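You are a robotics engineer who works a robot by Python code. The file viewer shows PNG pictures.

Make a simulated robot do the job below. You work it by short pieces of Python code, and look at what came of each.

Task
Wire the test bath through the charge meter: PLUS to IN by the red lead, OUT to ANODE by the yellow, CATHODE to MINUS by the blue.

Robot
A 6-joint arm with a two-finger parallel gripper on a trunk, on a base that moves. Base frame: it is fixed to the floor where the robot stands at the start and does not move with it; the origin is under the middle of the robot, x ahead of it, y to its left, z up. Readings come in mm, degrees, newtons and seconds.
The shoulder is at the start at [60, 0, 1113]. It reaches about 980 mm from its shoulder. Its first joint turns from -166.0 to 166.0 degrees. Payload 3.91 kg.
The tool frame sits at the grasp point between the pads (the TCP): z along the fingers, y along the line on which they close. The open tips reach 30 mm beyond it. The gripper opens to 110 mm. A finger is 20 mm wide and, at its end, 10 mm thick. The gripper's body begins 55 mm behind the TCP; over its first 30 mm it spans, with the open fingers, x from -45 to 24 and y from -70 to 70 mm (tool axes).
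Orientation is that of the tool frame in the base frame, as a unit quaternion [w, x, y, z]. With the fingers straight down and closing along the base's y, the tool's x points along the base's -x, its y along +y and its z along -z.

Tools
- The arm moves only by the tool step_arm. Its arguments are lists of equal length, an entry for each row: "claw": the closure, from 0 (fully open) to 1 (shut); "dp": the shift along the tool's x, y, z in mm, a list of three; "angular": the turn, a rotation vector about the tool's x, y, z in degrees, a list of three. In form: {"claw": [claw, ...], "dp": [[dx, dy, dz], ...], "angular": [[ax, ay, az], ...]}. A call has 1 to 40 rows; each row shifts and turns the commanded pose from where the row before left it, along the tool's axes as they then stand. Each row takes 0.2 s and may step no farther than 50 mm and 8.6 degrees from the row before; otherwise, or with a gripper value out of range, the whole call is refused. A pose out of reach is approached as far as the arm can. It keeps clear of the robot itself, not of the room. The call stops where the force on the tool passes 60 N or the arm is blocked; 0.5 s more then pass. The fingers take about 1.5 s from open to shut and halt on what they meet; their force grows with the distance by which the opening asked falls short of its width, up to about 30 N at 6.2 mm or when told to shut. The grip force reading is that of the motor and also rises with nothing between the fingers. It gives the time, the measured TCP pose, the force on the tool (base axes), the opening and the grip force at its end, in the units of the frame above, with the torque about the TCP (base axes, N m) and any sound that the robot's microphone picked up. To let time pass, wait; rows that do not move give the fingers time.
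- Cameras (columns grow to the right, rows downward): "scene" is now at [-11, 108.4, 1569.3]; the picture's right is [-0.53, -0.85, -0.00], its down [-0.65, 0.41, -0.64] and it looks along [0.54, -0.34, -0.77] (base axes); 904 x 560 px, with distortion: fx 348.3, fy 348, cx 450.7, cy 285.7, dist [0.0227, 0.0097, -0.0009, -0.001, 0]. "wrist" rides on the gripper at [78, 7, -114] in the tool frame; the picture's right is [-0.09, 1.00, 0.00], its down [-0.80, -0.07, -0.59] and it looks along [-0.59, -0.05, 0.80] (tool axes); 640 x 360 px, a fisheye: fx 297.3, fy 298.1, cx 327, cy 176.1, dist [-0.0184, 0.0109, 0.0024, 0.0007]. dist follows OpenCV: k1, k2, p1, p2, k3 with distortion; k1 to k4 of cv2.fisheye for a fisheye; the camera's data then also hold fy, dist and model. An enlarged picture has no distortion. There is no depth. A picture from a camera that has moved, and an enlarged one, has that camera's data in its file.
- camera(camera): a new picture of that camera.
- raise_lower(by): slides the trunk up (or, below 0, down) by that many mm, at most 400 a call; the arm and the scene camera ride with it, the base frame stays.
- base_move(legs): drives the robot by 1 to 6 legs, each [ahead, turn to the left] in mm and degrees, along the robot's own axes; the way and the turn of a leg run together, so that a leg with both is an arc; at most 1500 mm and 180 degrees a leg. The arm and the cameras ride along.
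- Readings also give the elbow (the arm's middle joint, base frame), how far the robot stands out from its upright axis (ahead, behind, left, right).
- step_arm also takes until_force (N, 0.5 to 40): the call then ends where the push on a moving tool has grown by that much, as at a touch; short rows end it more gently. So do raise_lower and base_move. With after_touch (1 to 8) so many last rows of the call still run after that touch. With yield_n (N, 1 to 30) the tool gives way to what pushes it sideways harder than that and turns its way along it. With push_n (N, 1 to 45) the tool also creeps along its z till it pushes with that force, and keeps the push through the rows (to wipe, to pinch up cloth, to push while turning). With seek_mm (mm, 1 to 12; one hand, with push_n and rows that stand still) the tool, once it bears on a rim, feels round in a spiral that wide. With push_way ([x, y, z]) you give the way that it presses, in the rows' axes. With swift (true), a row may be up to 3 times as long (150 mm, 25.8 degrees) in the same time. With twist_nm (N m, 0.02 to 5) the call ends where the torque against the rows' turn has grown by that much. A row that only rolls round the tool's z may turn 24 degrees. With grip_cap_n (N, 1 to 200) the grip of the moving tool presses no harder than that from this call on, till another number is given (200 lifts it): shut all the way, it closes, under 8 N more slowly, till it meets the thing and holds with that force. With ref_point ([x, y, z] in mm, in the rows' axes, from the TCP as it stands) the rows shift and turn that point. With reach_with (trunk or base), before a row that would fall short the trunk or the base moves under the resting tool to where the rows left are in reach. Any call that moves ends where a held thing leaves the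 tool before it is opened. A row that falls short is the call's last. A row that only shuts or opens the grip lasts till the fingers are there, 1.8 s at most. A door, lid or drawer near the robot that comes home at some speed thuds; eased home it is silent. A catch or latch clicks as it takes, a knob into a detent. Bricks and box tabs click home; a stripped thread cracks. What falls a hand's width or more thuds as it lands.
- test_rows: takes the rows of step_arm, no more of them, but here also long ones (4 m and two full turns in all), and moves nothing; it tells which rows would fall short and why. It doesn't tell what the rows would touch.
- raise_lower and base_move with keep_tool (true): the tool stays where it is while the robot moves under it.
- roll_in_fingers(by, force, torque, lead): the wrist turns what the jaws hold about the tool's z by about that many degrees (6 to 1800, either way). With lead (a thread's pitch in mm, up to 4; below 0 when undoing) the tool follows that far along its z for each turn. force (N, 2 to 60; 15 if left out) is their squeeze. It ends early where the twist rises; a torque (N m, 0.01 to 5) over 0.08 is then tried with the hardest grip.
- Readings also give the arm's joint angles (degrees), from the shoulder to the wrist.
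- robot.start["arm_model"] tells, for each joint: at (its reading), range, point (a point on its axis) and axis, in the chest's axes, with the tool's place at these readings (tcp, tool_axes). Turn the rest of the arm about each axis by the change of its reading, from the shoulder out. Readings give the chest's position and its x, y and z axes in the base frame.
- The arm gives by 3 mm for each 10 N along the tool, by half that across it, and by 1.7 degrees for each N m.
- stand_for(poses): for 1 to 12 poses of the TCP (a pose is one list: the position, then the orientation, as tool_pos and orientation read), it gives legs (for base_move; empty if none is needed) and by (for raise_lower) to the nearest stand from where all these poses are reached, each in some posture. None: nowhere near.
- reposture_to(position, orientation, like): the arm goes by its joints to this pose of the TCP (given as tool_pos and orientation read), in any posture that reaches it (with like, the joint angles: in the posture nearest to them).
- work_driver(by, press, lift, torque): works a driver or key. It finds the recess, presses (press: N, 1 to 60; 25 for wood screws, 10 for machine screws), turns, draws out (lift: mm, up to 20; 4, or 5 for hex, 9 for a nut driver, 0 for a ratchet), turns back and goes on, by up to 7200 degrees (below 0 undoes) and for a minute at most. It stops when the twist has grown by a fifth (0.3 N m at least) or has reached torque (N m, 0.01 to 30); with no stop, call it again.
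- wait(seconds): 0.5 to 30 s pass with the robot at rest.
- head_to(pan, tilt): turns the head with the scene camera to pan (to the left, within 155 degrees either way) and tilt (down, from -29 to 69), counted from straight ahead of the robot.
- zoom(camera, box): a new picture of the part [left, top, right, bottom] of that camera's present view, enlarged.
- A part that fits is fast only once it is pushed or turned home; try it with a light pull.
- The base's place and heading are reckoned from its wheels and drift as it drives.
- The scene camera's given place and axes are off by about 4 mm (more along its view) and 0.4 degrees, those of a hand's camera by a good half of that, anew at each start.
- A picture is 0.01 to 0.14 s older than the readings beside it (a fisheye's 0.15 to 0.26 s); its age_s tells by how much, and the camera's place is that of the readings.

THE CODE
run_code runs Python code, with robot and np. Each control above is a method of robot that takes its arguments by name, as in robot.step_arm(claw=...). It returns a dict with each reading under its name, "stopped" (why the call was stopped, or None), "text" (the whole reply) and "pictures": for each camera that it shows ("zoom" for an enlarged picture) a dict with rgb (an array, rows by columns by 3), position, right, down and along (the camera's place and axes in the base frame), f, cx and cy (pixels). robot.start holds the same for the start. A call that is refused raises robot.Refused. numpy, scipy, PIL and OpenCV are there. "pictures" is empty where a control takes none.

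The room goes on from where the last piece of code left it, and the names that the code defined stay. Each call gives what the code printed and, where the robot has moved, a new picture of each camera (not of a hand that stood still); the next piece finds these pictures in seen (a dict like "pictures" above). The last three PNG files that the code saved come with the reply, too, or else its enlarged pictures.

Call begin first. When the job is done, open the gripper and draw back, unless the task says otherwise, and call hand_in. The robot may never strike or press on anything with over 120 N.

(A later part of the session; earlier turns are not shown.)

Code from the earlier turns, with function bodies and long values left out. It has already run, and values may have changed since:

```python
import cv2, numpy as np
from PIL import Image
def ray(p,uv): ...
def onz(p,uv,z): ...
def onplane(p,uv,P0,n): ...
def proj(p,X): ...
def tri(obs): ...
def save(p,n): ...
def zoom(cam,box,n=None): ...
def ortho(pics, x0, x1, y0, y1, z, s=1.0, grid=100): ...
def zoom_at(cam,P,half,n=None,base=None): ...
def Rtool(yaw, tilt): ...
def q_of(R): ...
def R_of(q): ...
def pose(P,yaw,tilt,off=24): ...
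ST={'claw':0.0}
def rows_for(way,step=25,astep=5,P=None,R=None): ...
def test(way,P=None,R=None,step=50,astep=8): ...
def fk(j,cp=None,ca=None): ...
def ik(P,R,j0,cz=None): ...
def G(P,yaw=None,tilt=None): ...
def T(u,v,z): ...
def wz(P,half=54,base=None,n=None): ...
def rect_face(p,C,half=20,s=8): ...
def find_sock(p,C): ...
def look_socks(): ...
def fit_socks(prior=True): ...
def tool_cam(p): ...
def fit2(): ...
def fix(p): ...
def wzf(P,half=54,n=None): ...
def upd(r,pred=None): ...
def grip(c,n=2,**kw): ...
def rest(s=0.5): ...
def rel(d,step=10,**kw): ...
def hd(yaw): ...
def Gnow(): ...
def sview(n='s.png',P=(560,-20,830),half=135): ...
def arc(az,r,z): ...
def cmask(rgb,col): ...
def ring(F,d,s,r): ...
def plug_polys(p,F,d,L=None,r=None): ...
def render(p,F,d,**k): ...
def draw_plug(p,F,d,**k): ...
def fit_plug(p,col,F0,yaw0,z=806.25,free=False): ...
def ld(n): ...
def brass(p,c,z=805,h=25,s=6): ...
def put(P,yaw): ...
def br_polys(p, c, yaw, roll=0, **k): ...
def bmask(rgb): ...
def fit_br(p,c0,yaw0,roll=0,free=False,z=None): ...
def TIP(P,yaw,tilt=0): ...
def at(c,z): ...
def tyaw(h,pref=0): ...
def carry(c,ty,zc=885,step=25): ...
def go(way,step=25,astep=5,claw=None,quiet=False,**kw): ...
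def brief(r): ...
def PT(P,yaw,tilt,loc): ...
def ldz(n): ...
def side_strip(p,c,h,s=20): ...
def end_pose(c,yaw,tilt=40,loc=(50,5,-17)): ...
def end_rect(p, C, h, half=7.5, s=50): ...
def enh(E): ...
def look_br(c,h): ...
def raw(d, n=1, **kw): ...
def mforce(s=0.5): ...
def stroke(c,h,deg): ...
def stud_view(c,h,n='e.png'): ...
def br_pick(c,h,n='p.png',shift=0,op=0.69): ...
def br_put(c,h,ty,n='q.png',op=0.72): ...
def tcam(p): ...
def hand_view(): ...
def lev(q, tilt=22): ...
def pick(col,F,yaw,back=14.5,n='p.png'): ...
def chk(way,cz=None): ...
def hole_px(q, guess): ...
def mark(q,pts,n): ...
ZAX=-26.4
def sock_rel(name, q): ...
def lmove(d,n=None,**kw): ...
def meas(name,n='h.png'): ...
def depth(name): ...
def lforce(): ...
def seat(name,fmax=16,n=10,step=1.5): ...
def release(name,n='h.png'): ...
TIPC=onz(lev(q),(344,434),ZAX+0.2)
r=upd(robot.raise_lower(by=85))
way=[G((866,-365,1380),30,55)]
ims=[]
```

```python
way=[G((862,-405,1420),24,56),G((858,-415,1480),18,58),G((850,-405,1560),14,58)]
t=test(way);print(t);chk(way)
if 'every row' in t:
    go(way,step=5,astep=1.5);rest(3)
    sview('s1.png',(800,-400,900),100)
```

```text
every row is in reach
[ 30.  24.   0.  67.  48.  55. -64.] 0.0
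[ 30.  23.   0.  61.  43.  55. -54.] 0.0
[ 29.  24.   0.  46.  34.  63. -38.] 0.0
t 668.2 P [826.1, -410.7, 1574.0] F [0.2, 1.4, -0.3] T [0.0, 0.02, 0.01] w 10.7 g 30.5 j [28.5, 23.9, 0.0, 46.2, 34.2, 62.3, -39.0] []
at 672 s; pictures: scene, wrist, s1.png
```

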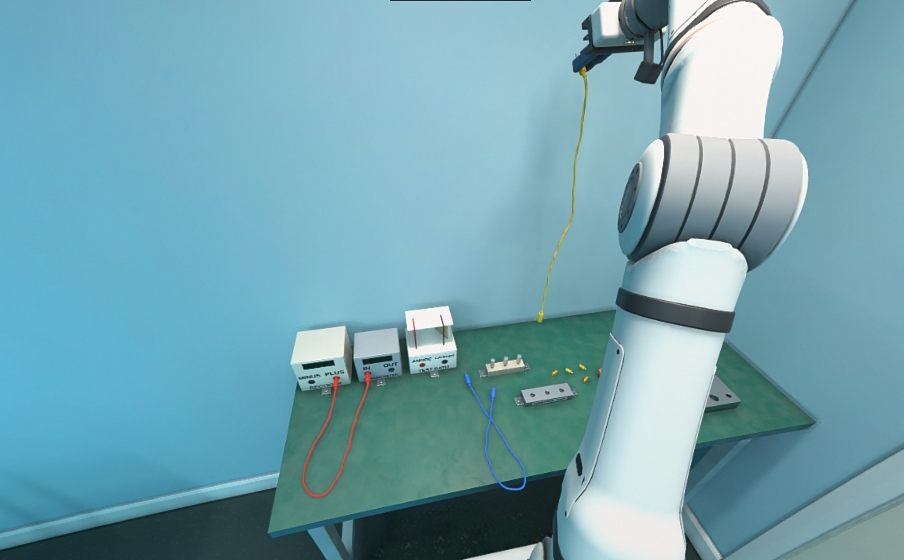

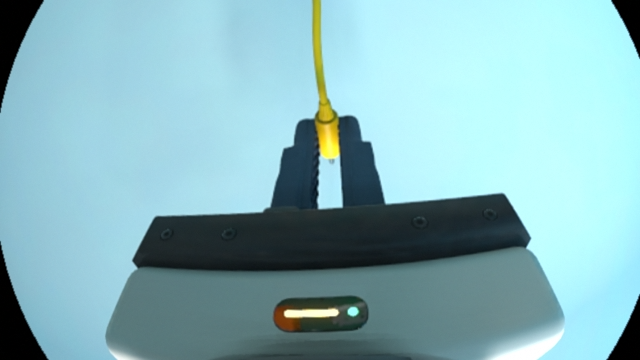

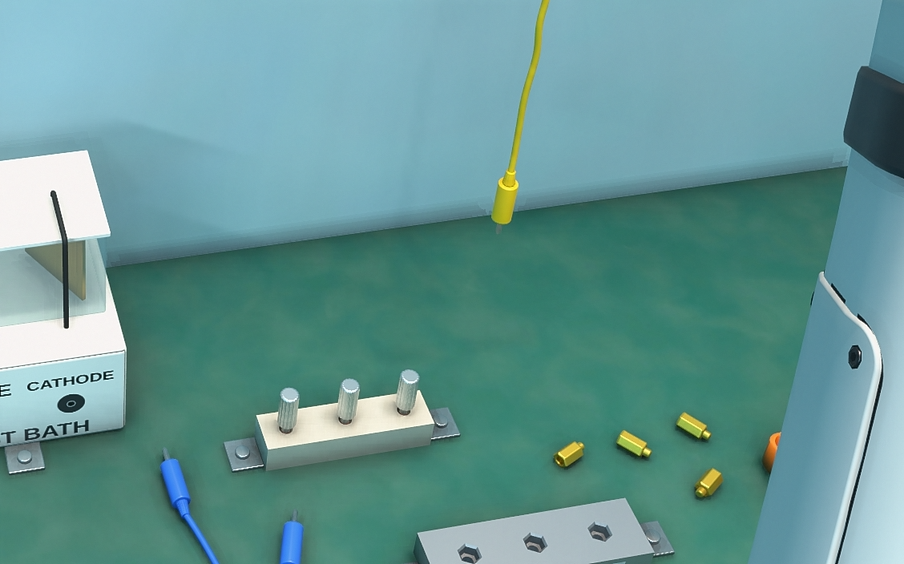

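```python
way=[G((810,-400,1590),12,56),G((740,-370,1610),10,54),G((670,-250,1600),8,50),G(T(218,90,1580),7,50),G(T(216,75,1505),7,50)]
t=test(way);print(t);chk(way)
if 'every row' in t:
    go(way,step=7,astep=2)
    upd(robot.head_to(pan=8,tilt=42));rest(2.0);sview('s1.png',(640,-20,850),110)
```

```text
every row is in reach
[ 29.  20.   0.  46.  31.  67. -34.] 0.0
[ 28.   8.   0.  58.  27.  67. -31.] 0.0
[ 10.  -5.   0.  72.  10.  64. -12.] 0.0
[-29.   3.   0.  67. -24.  66.  30.] 0.0
[-29.   1.   0.  82. -27.  54.  35.] 0.0
t 691.6 P [655.3, 1.1, 1525.8] F [-0.7, -0.5, -0.2] T [-0.02, 0.0, 0.03] w 10.7 g 30.1 j [-28.7, 1.6, 0.0, 80.5, -26.6, 54.7, 35.9] []
at 696 s; pictures: scene, wrist, s1.png
```

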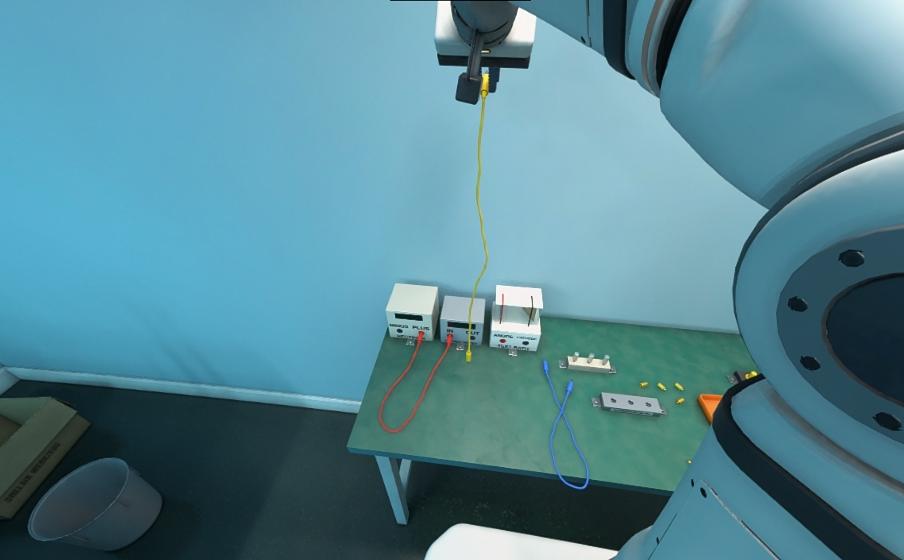

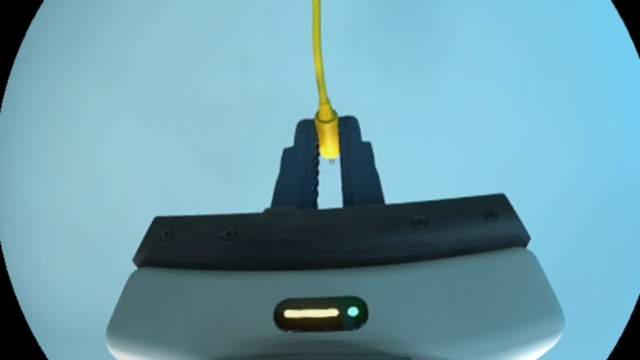

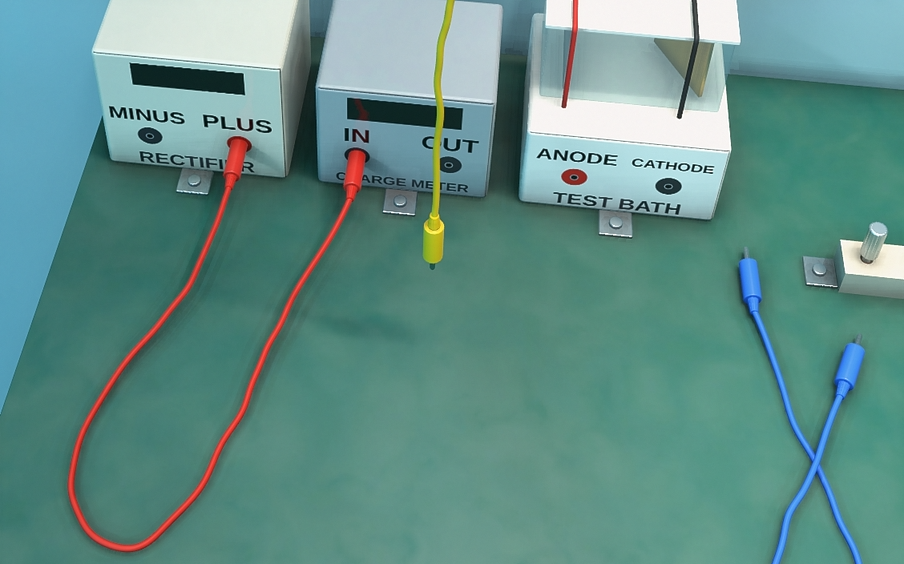

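```python
lay=[G(T(216,55,1485),7,50),G(T(216,85,1462),7,50),G(T(216,130,1420),7,48),G(T(216,185,1340),7,45)]
t=test(lay);print(t)
if 'every row' in t:
    go(lay,step=6,astep=2)
    upd(robot.raise_lower(by=-255,keep_tool=True));print(Gnow())
    lay2=[G(T(222,240,1270),7,42),G(T(240,258,1190),7,40),G(T(258,225,1110),7,37)]
    t=test(lay2);print(t);chk(lay2)
    if 'every row' in t: go(lay2,step=8,astep=2)
    upd(robot.head_to(pan=5,tilt=42));sview('s1.png',(580,-60,830),140)
```

```text
every row is in reach
t 704.2 P [543.1, -13.6, 1360.0] F [0.4, 0.2, -0.5] T [0.03, 0.01, -0.01] w 10.7 g 30.3 j [-37.0, -11.5, 0.0, 117.5, -39.3, 41.8, 58.8] []
[ 563.11  -10.73 1340.11]
every row is in reach
[-41. -15.   0.  90. -27.  72.  42.] 0.0
[-40. -20.   0. 106. -27.  64.  45.] 0.0
[-32. -17.   0. 115. -24.  51.  41.] 0.0
t 716.5 P [511.6, -62.2, 1131.5] F [-0.8, 1.6, 0.0] T [-0.03, -0.01, -0.03] w 10.7 g 30.1 j [-31.8, -17.5, 0.0, 115.9, -24.0, 51.3, 41.6] []
at 720 s; pictures: scene, wrist, s1.png
```

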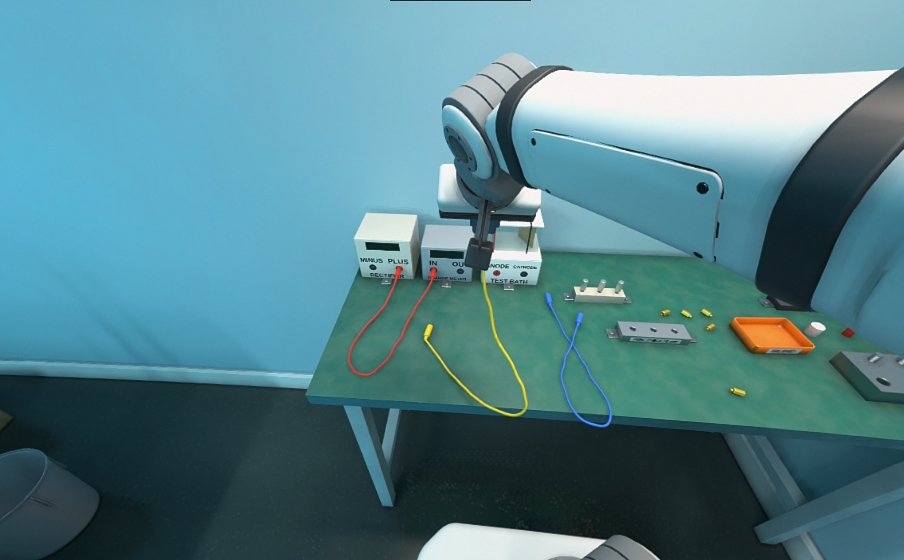

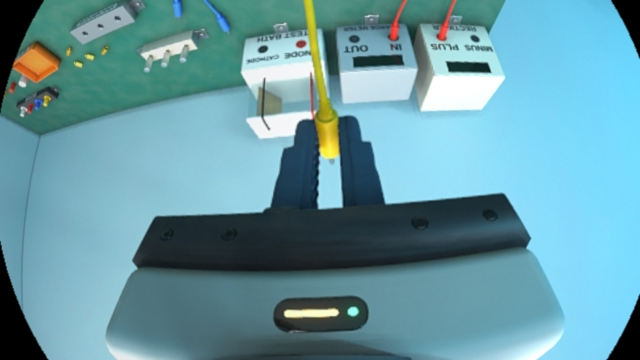

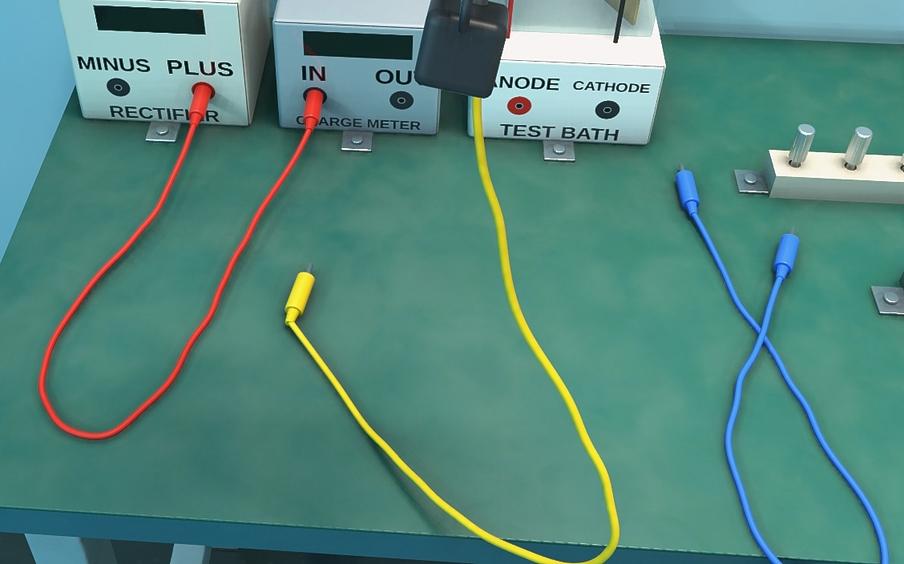

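```python
lay3=[G(T(275,150,1060),7.5,33),G(T(295,85,970),7.5,27),G(T(308,62,880),7.6,22),G(T(308.2,46,835.5),7.7,22)]
t=test(lay3);print(t)
if 'every row' in t:
    go(lay3,step=8,astep=2);rest()
    q=hand_view();Image.fromarray(np.hstack([ST['hv0']['rgb'],q['rgb']])).save('p2.png')
```

```text
every row is in reach
t 732.9 P [701.0, -87.0, 861.7] F [-0.5, 0.4, -0.1] T [0.0, -0.02, 0.0] w 10.7 g 29.5 j [-12.3, 22.8, 0.0, 109.4, -9.7, 26.9, 19.3] []
at 733 s; pictures: scene, wrist, p2.png
```

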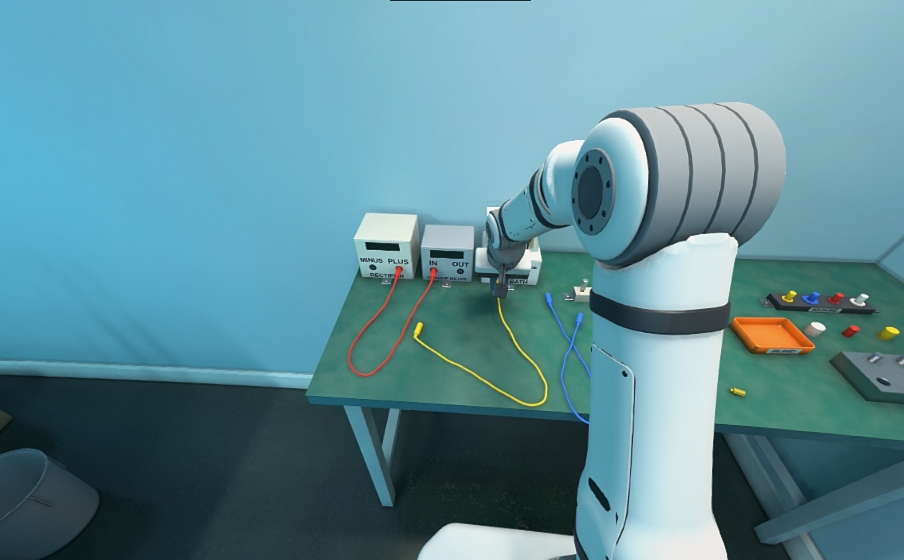

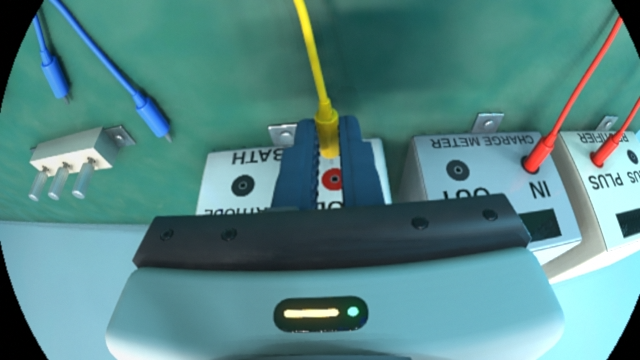

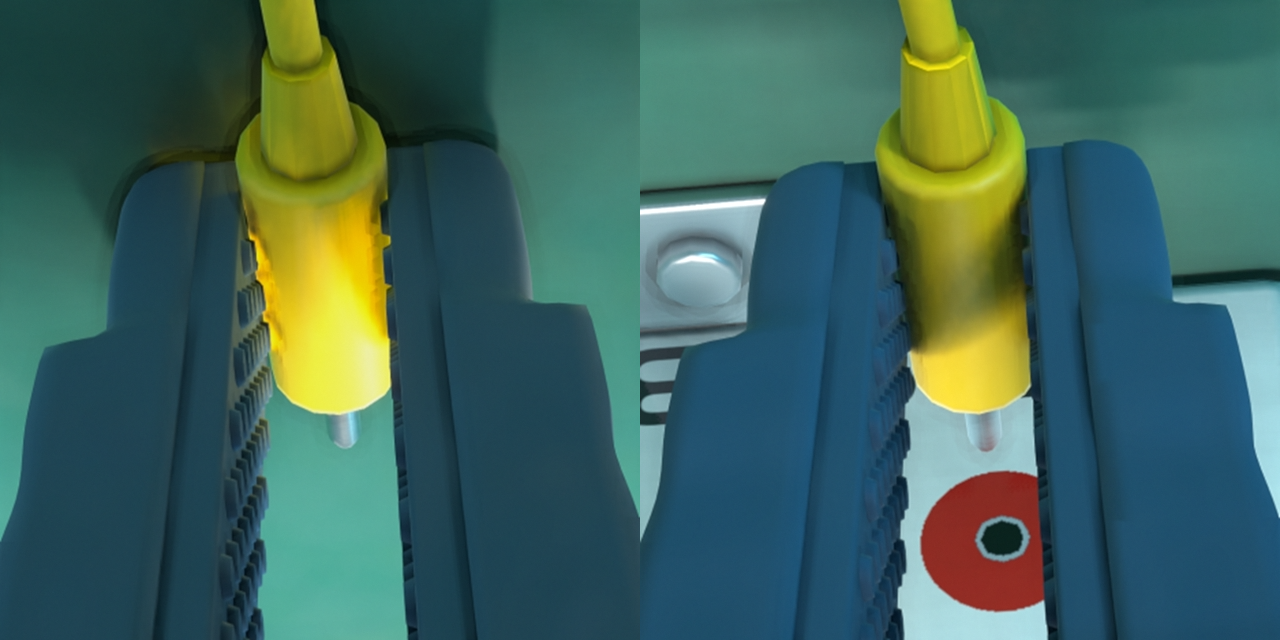

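```python
def enter(name,px,dz):
    global TIPC
    q=hand_view();TIPC=onz(lev(q),px,ZAX+dz);print(TIPC)
    e,i0=meas(name)
    lmove([e[0]-13,e[1]*0.8,e[2]*0.8+0.3]);e,i1=meas(name)
    lmove([e[0]-8,e[1]*0.5,(e[2]+0.4)*0.6],4);e,i2=meas(name)
    lmove([e[0]-5.5,e[1]*0.5,(e[2]+0.4)*0.5],3);e,i3=meas(name)
    Image.fromarray(np.hstack([i2,i3])).save('h.png');return e
def push_in(name,e):
    r=lmove([8.5,np.clip(e[1]*0.5,-.5,.5),0.2],12,until_force=6);brief(r);print(depth(name),lforce())
    save(hand_view(),'h2.png')
e=enter('ANODE',(344,433),0.5)
push_in('ANODE',e)
```

```text
[ 36.04  -0.19 -25.9 ]
pred [24.09  0.09  0.01] seen [24.09  0.49 -2.18] px [ 18. 104.] F [-0.01 -0.14 -0.26]
pred [12.26 -0.9   1.6 ] seen [12.26  0.43  0.17] px [12. 66.] F [-0.19 -0.44  0.02]
pred [ 9.2  -1.5   1.34] seen [ 9.2  -0.92 -0.25] px [-3. 48.] F [ 0.24  0.09 -0.21]
pred [ 4.61 -0.76  0.95] seen [ 4.61 -2.48 -4.32] px [-23.  -8.] F [ 0.03  0.09 -0.11]
t 741.3 P [727.6, -82.8, 861.2] F [-3.4, -1.3, 0.6] T [-0.01, 0.08, -0.04] w 10.7 g 30.2 j [-11.8, 26.1, 0.0, 103.8, -8.4, 29.4, 17.4] []
[-3.06 -0.44  0.65] [-3.54 -0.44  0.4 ]
at 742 s; pictures: scene, wrist, h.png, h2.png
```

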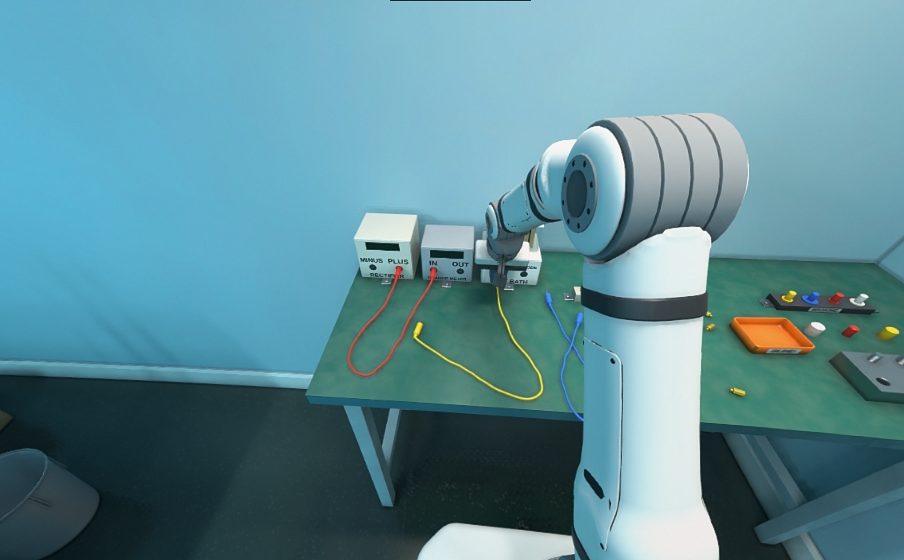

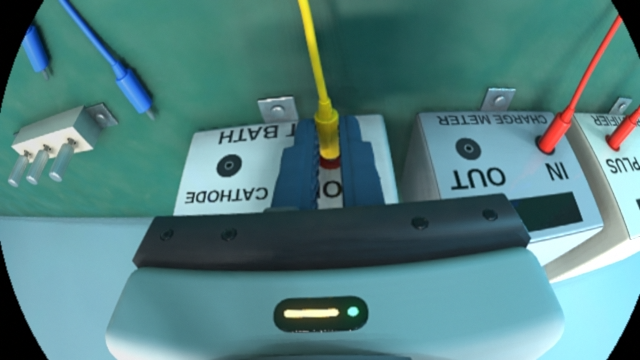

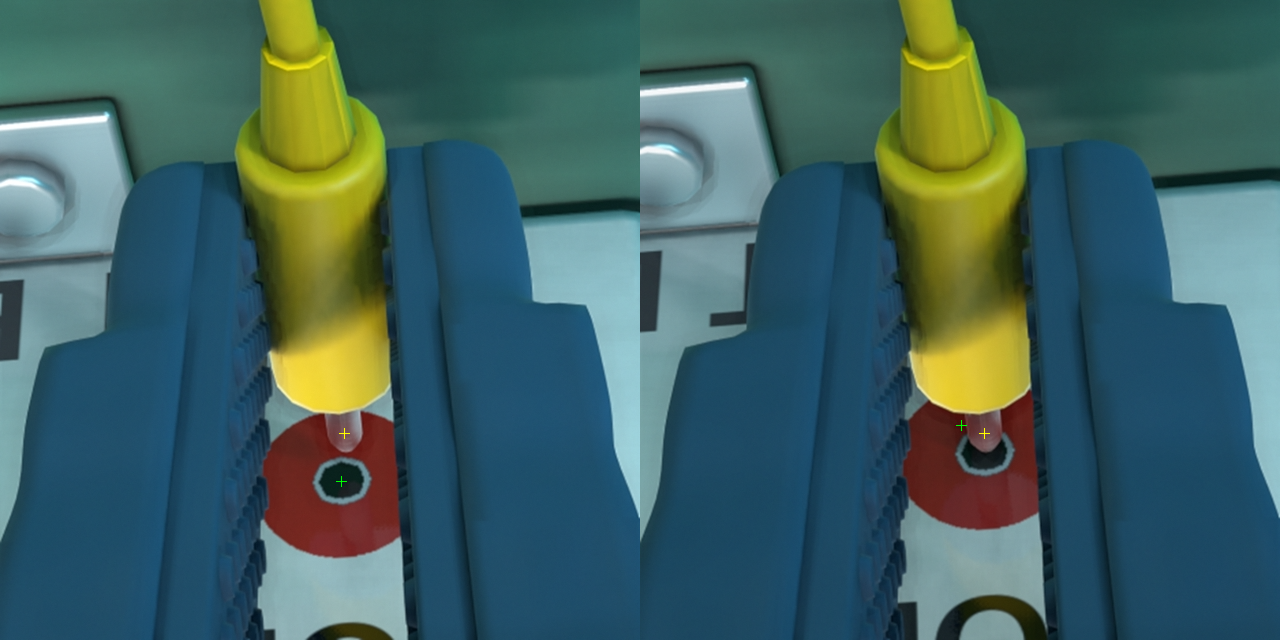

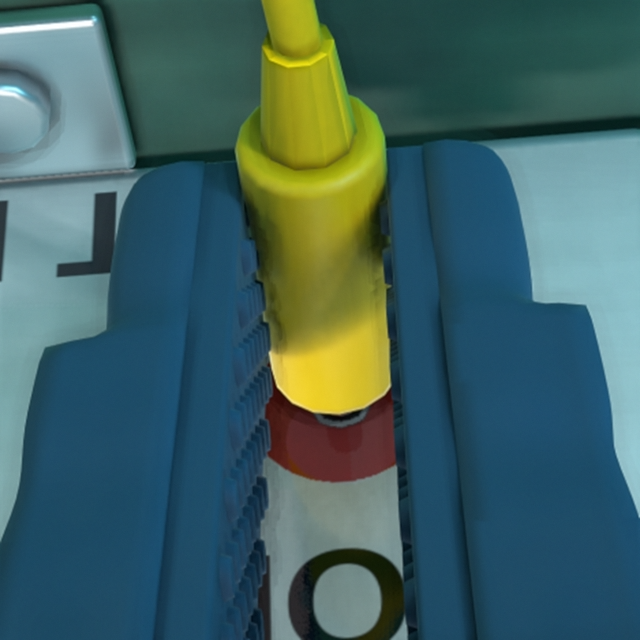

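```python
seat('ANODE',fmax=18,n=13)
q=hand_view();save(q,'h.png')
```

```text
depth [-2.43 -0.58  0.65] F [-3.9  -0.57  0.39] []
depth [-2.8  -0.58  0.56] F [-4.56 -0.7   0.61] []
depth [-3.83 -1.04  0.22] F [-7.17 -1.06  2.42] []
depth [-4.66 -0.25 -0.73] F [-9.71 -1.44  0.76] []
depth [-6.25 -0.04 -0.04] F [-11.45  -1.44   0.74] []
depth [-8.02 -0.42 -0.72] F [-9.33  0.66  0.8 ] []
depth [-8.78 -0.76 -0.33] F [-9.26  0.04 -0.76] []
depth [-9.58 -0.36 -0.16] F [-11.58   1.1   -0.4 ] []
depth [-9.9  -0.03 -0.37] F [-14.77   0.82  -0.34] []
depth [-10.06   0.    -0.44] F [-17.36  -1.71   1.55] []
depth [-10.11   0.11  -0.54] F [-22.12   0.17  -0.04] []
at 753 s; pictures: scene, wrist, h.png
```

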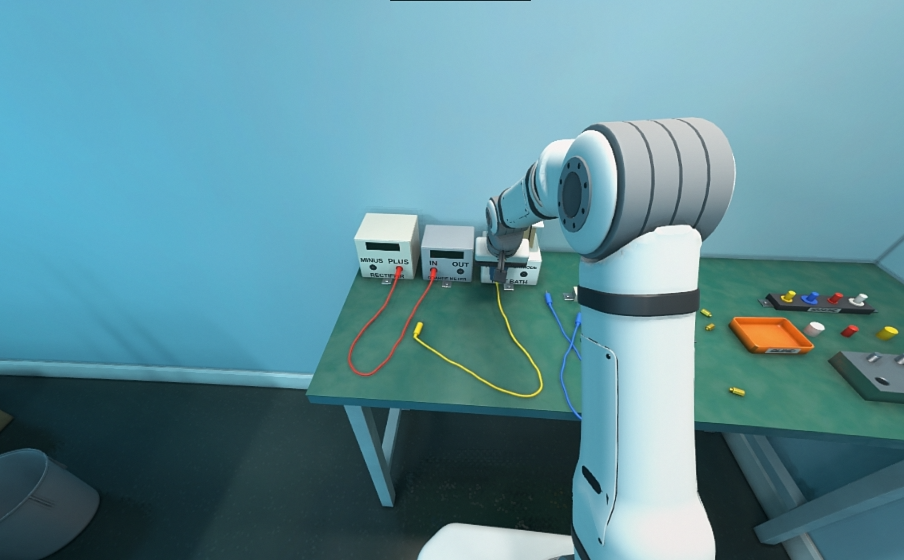

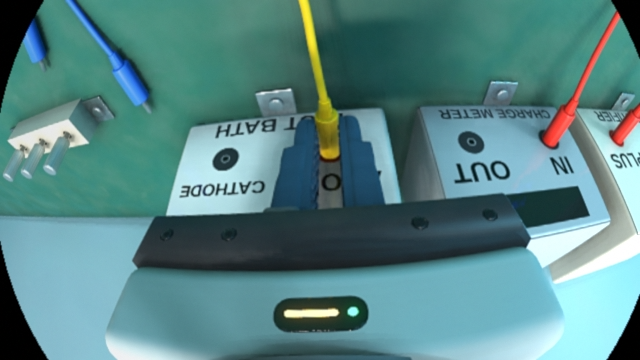

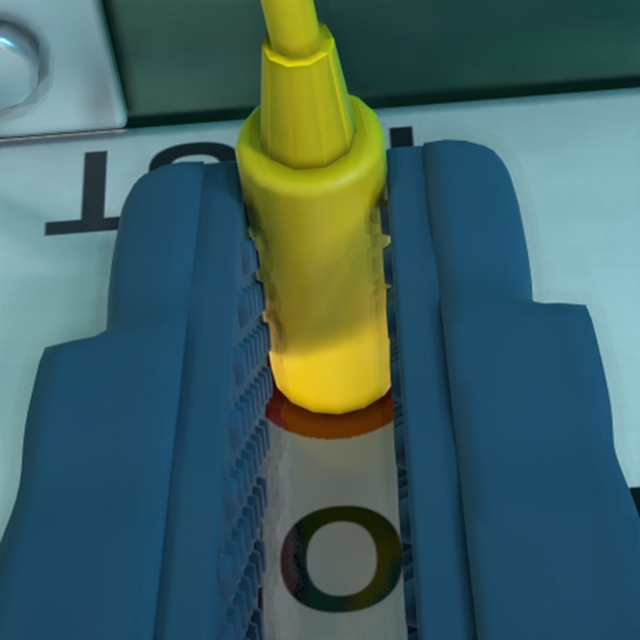

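```python
p=onz(seen['scene'],(420.5,324.5),806);print(p)
release('ANODE')
way=[G(T(260,120,900),7.5),G(at(p-hd(0)*14,860),0)]
print(test(way));go(way,step=20,claw=0.72);rest()
z=wzf(p-hd(0)*14,80)
F,yaw,im=fit_plug(z,'yellow',p,0,z=806.0);Image.fromarray(im).save('z1.png')
```

```text
[585.73  64.5  806.  ]
pull [2.64 0.28 0.5 ] [-9.34  0.07 -0.74]
[ 0.79 -0.19  0.78]
t 761.8 P [735.0, -82.5, 861.9] F [0.6, 1.1, -0.6] T [0.0, 0.01, -0.01] w 17.6 g 0.0 j [-11.6, 26.8, 0.0, 102.8, -8.2, 29.5, 17.1] ['mean force: [-0.22, 0.03, 0.24]']
t 762.4 P [735.2, -82.5, 862.6] F [0.5, 0.3, 0.1] T [0.02, 0.01, 0.03] w 28.7 g 0.0 j [-11.6, 26.7, 0.0, 102.7, -8.2, 29.6, 17.0] ['mean force: [0.17, -0.33, 0.32]']
every row is in reach
t 768.3 P [560.7, 64.9, 888.1] F [0.8, 0.5, -0.3] T [0.01, -0.02, 0.03] w 30.5 g 0.0 j [-38.3, 16.3, 0.0, 114.8, -27.2, 35.9, 65.2] []
plug [587.3   69.85  -1.4 ]
at 769 s; pictures: scene, wrist, h.png, z1.png
```

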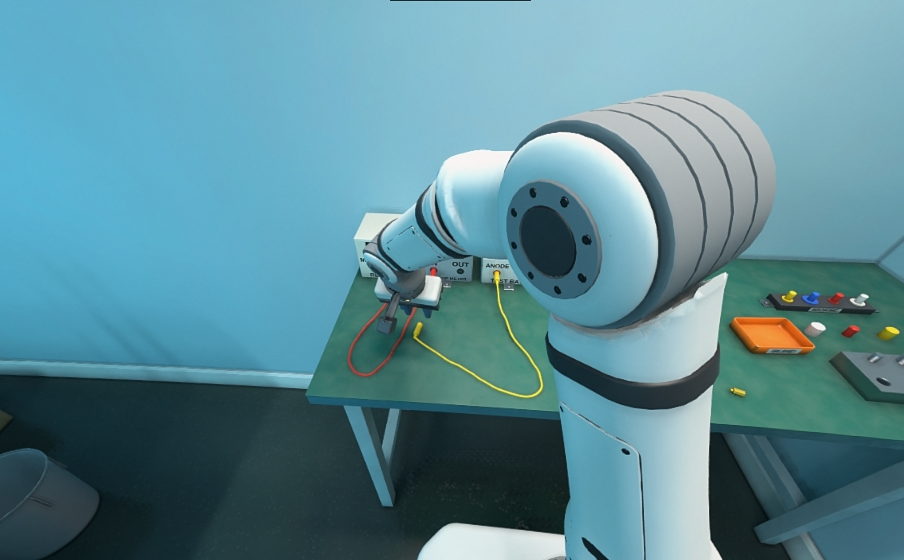

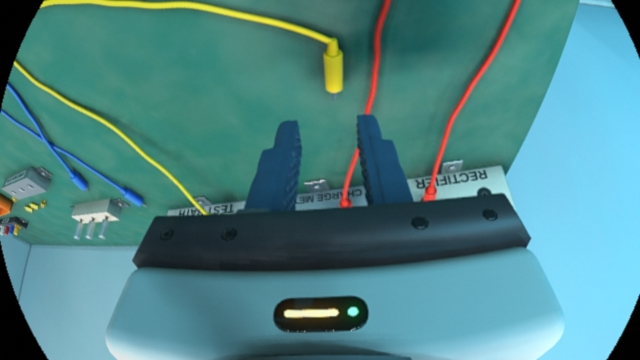

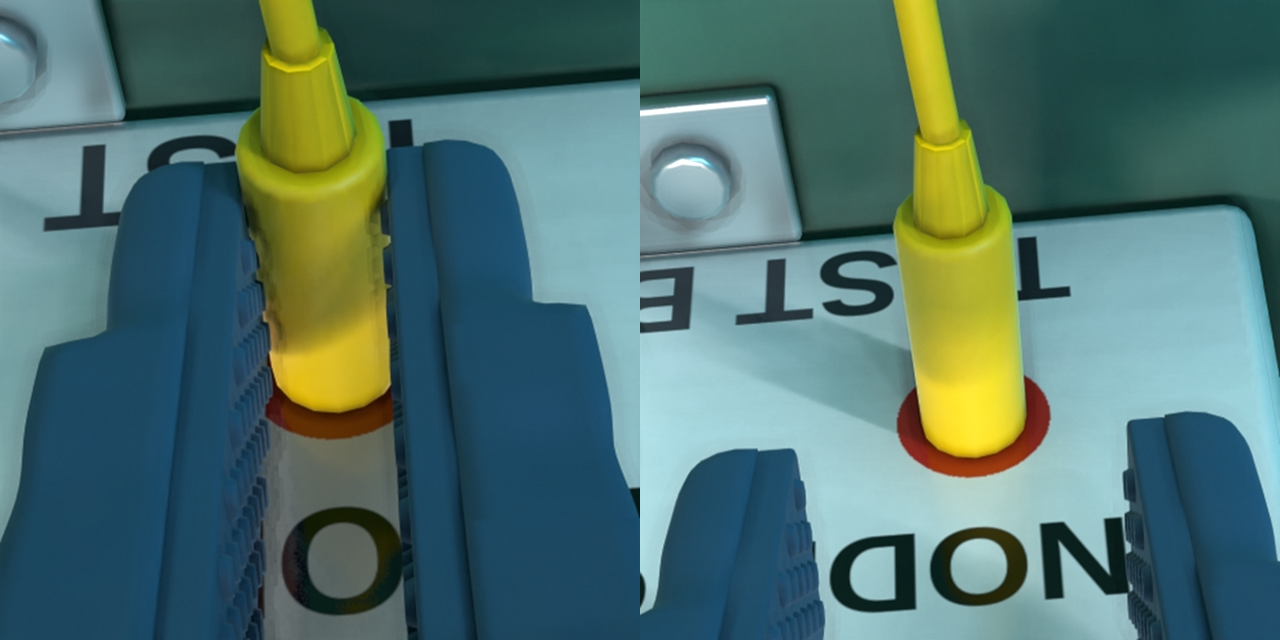

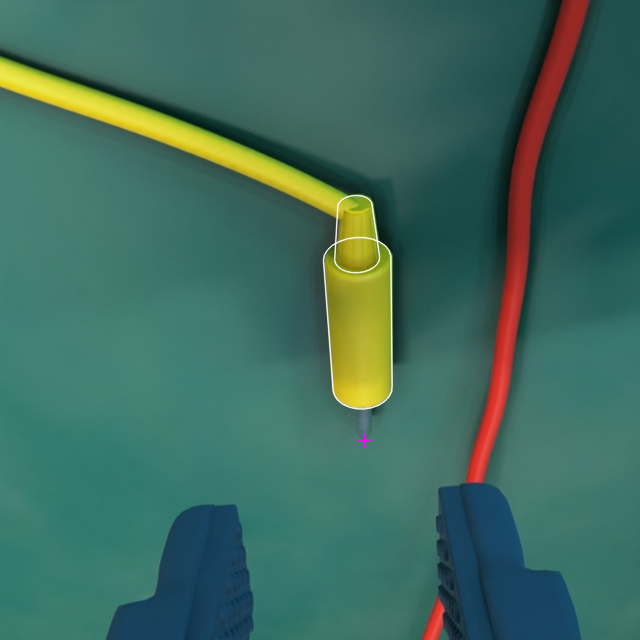

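```python
grip(0.795,n=1)
F,yaw=pick('yellow',F,yaw)
assert 10<ST['r']['width']<12.5
g=Gnow()
way=[G(g+[0,0,25],yaw),G(T(200,120,850),7.7),G(T(218.7,62,840),7.7),G(T(218.7,46,835.5),7.7)]
t=test(way);print(t)
if 'every row' in t:
    go(way,step=8,astep=2);rest()
    q=hand_view();Image.fromarray(np.hstack([ST['hv0']['rgb'],q['rgb']])).save('p2.png')
```

```text
t 769.4 P [560.5, 65.2, 887.9] F [0.2, -0.8, -0.3] T [0.0, -0.02, -0.01] w 23.1 g 0.1 j [-38.3, 16.3, 0.0, 114.8, -27.1, 35.9, 65.1] ['mean force: [-0.07, -0.15, -0.26]']
plug [587.34  70.05  -1.52]
touch [573.48  71.02 804.77]
[-0.38 -0.05 -0.26]
t 775.6 P [563.6, 69.4, 832.7] F [-0.2, -0.5, 0.2] T [-0.01, 0.0, 0.02] w 11.4 g 30.2 j [-38.5, 22.3, 0.0, 116.2, -31.8, 30.2, 72.7] ['mean force: [-0.09, -0.15, 0.13]']
[0.19 0.37 0.15]
every row is in reach
t 782.0 P [691.5, 0.8, 861.8] F [0.2, -0.1, 0.1] T [-0.01, -0.02, -0.02] w 11.3 g 30.1 j [-22.2, 25.7, 0.0, 104.9, -16.9, 29.5, 34.5] []
at 782 s; pictures: scene, wrist, p.png, p2.png
```

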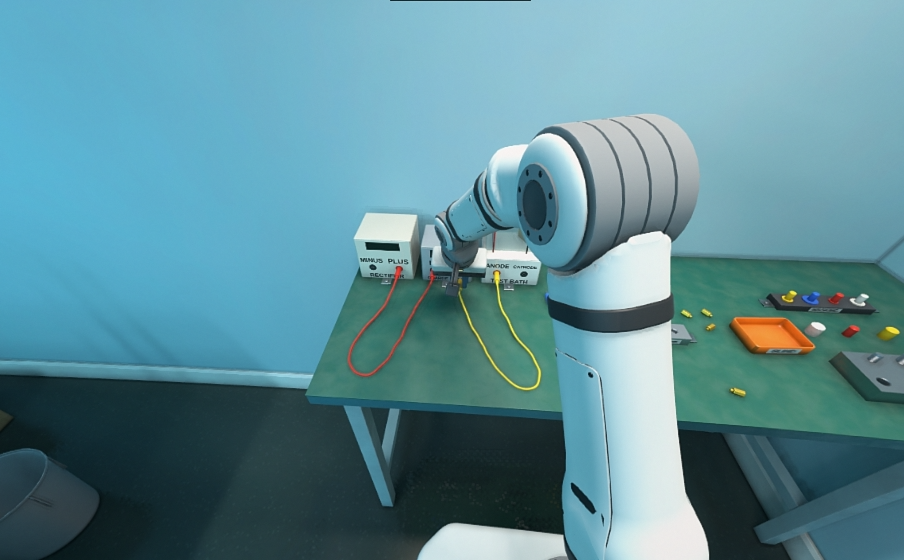

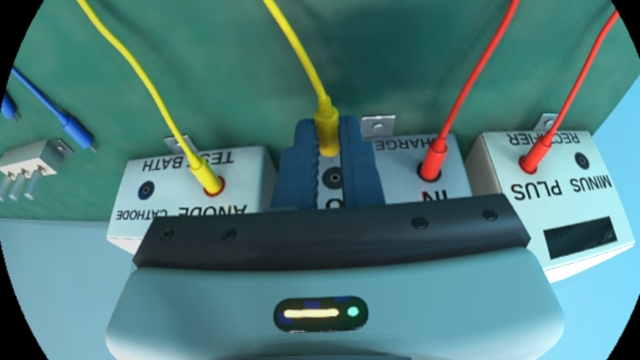

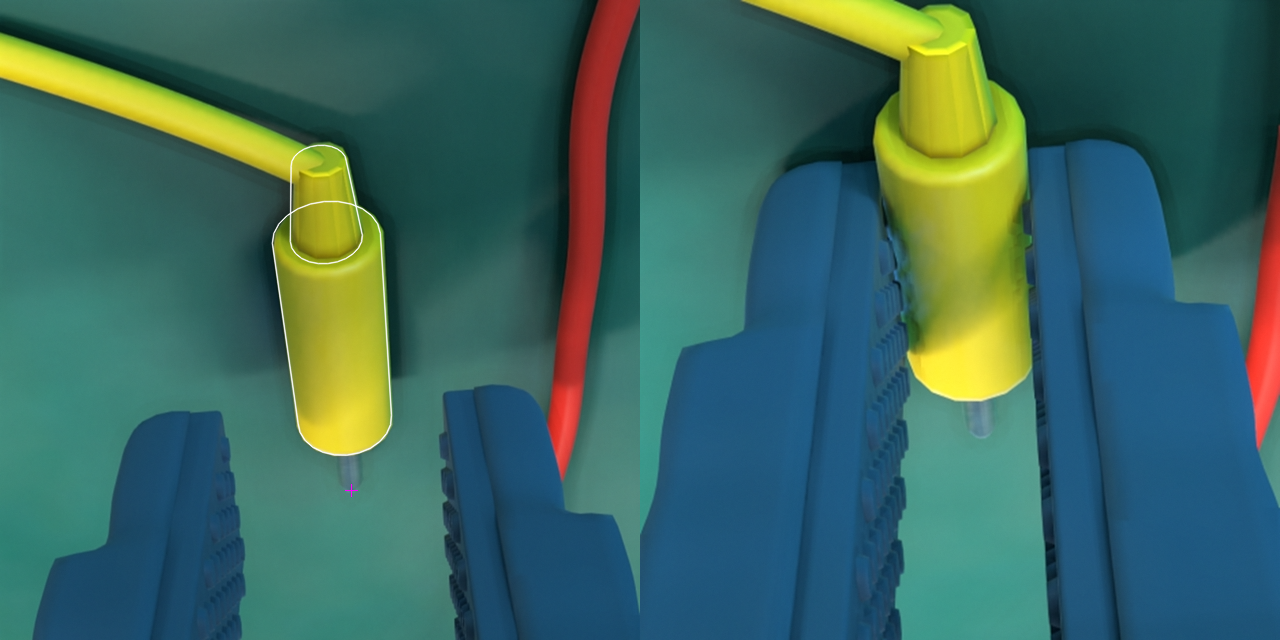

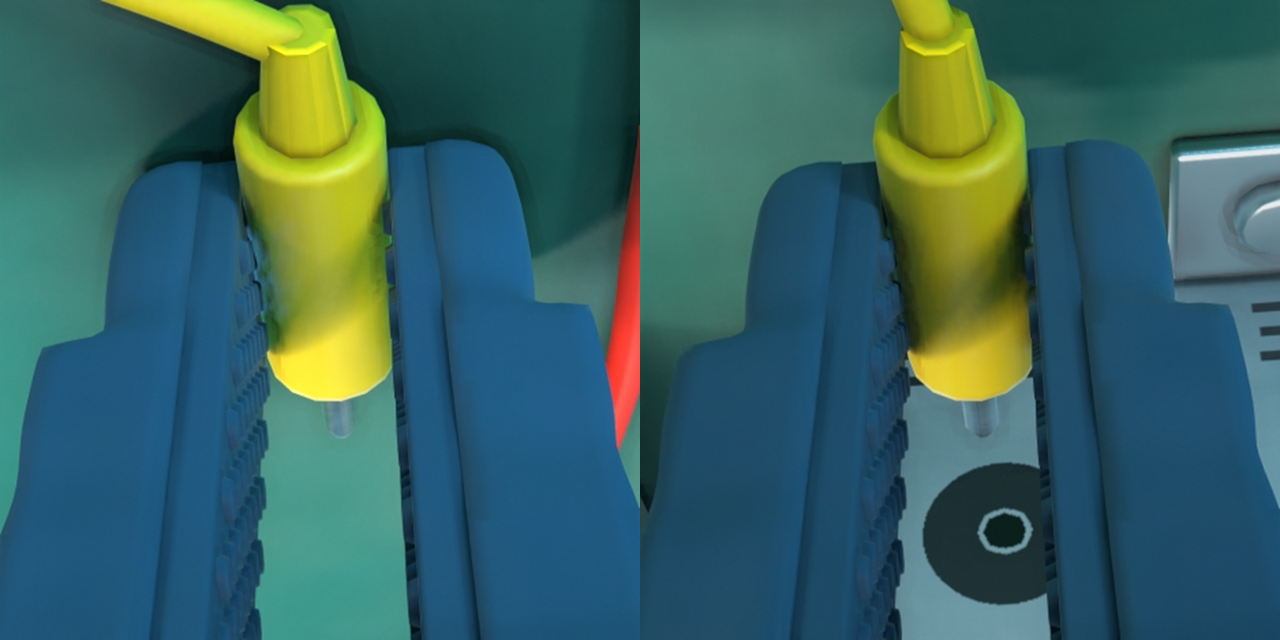

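```python
def enter(name,px,dz):
    global TIPC
    q=hand_view();TIPC=onz(lev(q),px,ZAX+dz);print(TIPC)
    e,i0=meas(name)
    lmove([e[0]-13,e[1]*0.8,e[2]*0.8+0.3]);e,i1=meas(name)
    lmove([e[0]-8.5,e[1]*0.5,(e[2]+0.4)*0.6],4);e,i2=meas(name)
    lmove([e[0]-5.5,np.clip(e[1]*0.55,-1,1),np.clip((e[2]+0.4)*0.5,-.7,.7)],3);rest();i3=hand_view()['rgb']
    Image.fromarray(np.hstack([i2,i3])).save('h.png');return e*0
e=enter('OUT',(341,419),0.2)
push_in('OUT',e)
```

```text
[ 33.99  -0.33 -26.2 ]
pred [23.75  1.64 -0.53] seen [23.75  0.96 -1.2 ] px [ 23. 112.] F [-0.25 -0.23  0.35]
pred [13.64  0.22 -0.23] seen [13.64  0.18 -1.26] px [10. 63.] F [-0.02  0.25 -0.3 ]
pred [9.08 0.37 0.56] seen [ 9.08 -0.26 -1.23] px [ 3. 40.] F [ 0.11  0.14 -0.47]
t 790.5 P [716.3, 6.5, 862.4] F [-4.8, -1.1, 1.5] T [-0.02, 0.08, -0.01] w 11.3 g 29.6 j [-21.3, 28.8, 0.0, 99.7, -15.4, 31.6, 32.1] []
[-2.38 -0.25  0.09] [-3.06 -0.42  0.95]
at 791 s; pictures: scene, wrist, h.png, h2.png
```

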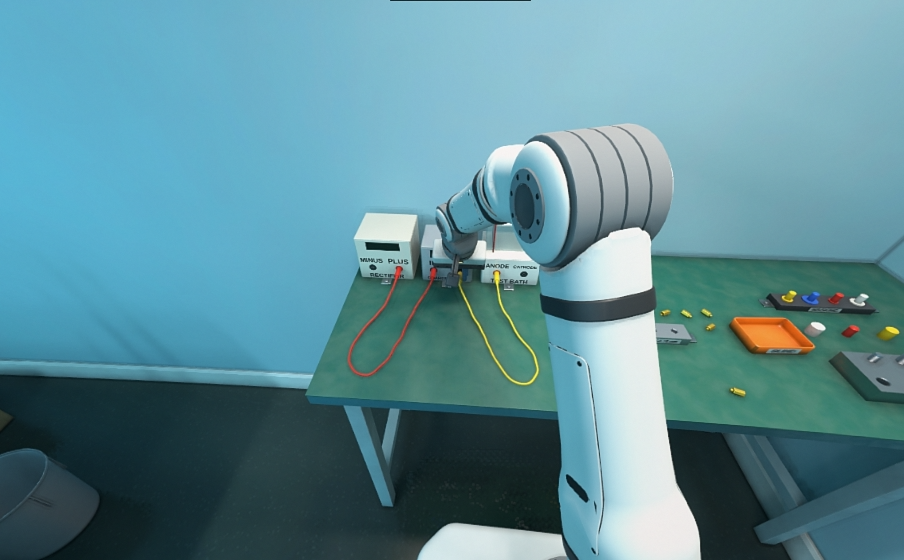

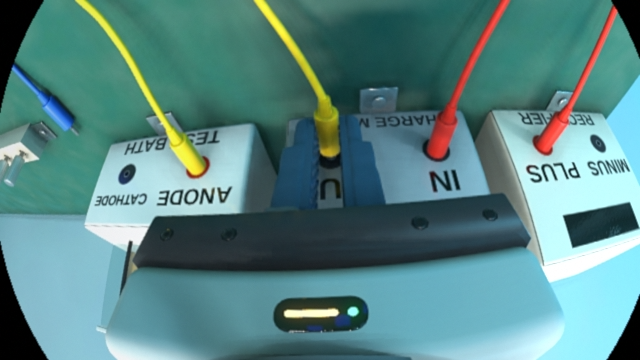

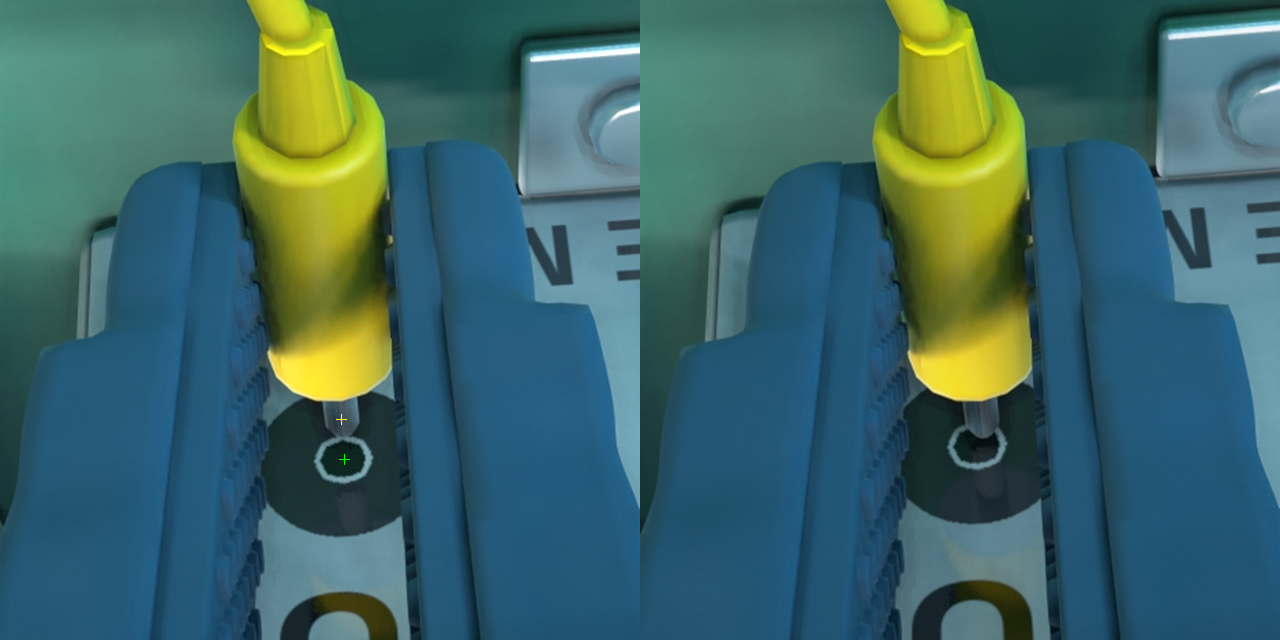

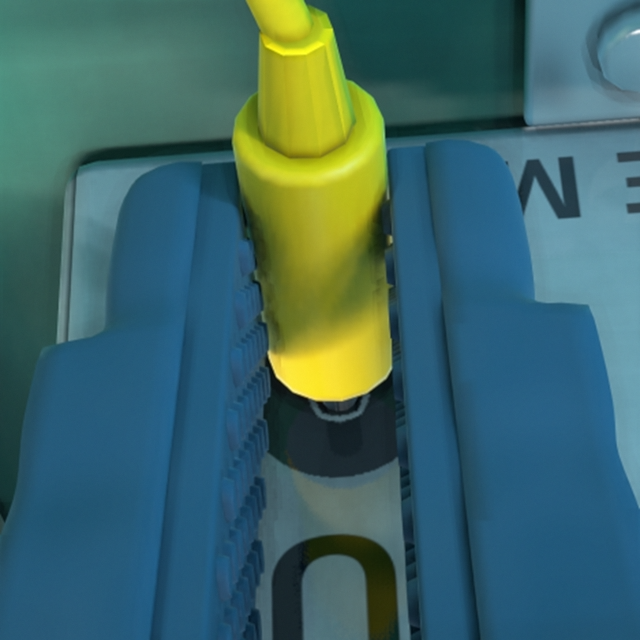

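```python
seat('OUT',fmax=17,n=14)
q=hand_view();save(q,'h.png')
```

```text
depth [-2.83 -0.33 -0.74] F [-3.07 -0.78  0.98] []
depth [-4.08 -0.08  0.38] F [-3.13 -0.53  0.55] []
depth [-4.26  0.1  -0.06] F [-6.19 -2.94  0.62] []
depth [-4.56  0.31 -0.12] F [-7.12 -0.71  0.92] []
depth [-6.49 -0.82  0.29] F [-9.4  -1.14  0.82] []
depth [-6.03 -0.72 -0.18] F [-11.75  -0.58   0.71] []
depth [-8.98  0.81 -0.49] F [-9.31 -1.51  0.11] []
depth [-10.64   0.98  -0.29] F [-9.87 -1.18 -1.53] []
depth [-11.07   1.05  -0.16] F [-13.48  -1.08  -1.  ] []
depth [-11.2    1.09  -0.21] F [-18.07  -1.46   1.05] []
at 802 s; pictures: scene, wrist, h.png
```

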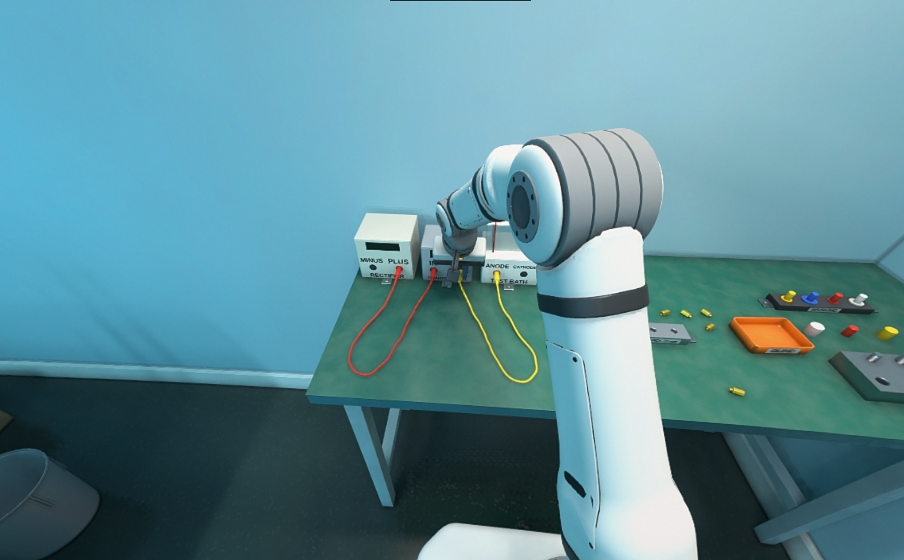

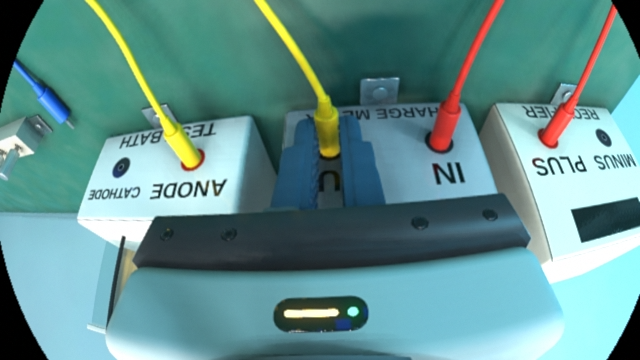

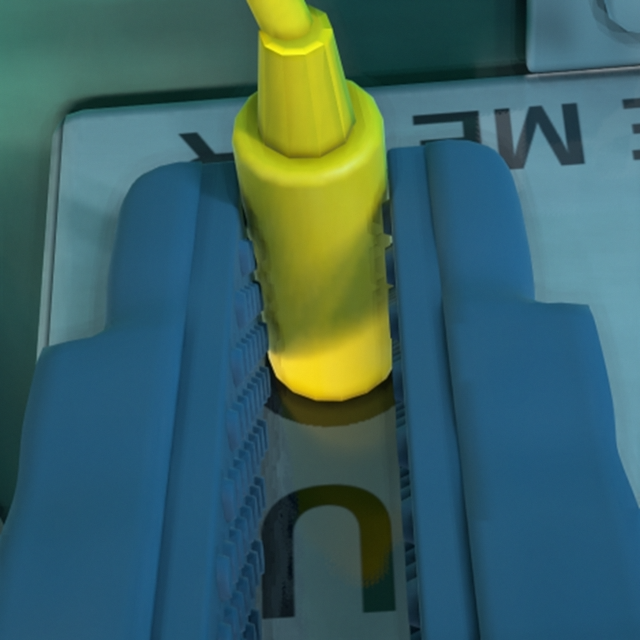

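```python
release('OUT')
way=[G(T(260,90,910),7.5),G((712,-200,865),18)]
print(test(way));go(way,step=20,claw=0.72);rest()
z=wzf((720,-198,806),70)
F,yaw,im=fit_plug(z,'blue',(735,-195),18,z=806.0);Image.fromarray(im).save('z1.png')
```

```text
pull [2.26 0.41 0.52] [-10.48   1.09  -0.15]
[2.59 0.49 0.33]
t 808.8 P [724.8, 6.5, 861.5] F [-0.3, -0.4, 0.3] T [0.01, -0.04, 0.0] w 18.1 g 0.1 j [-20.9, 29.6, 0.0, 98.1, -14.5, 32.3, 30.7] ['mean force: [0.66, -0.18, 0.19]']
t 809.6 P [724.7, 6.5, 862.6] F [-0.1, 0.1, 0.1] T [0.02, -0.02, -0.02] w 29.2 g 0.0 j [-20.9, 29.6, 0.0, 98.0, -14.4, 32.4, 30.7] ['mean force: [-0.06, -0.13, 0.23]']
every row is in reach
t 815.5 P [702.3, -204.0, 890.1] F [0.6, -1.0, -0.8] T [0.02, -0.02, -0.01] w 31.3 g 0.0 j [3.4, 17.7, 0.0, 112.1, 11.4, 29.3, -23.7] []
plug [ 738.36 -206.46    9.9 ]
at 816 s; pictures: scene, wrist, h.png, z1.png
```

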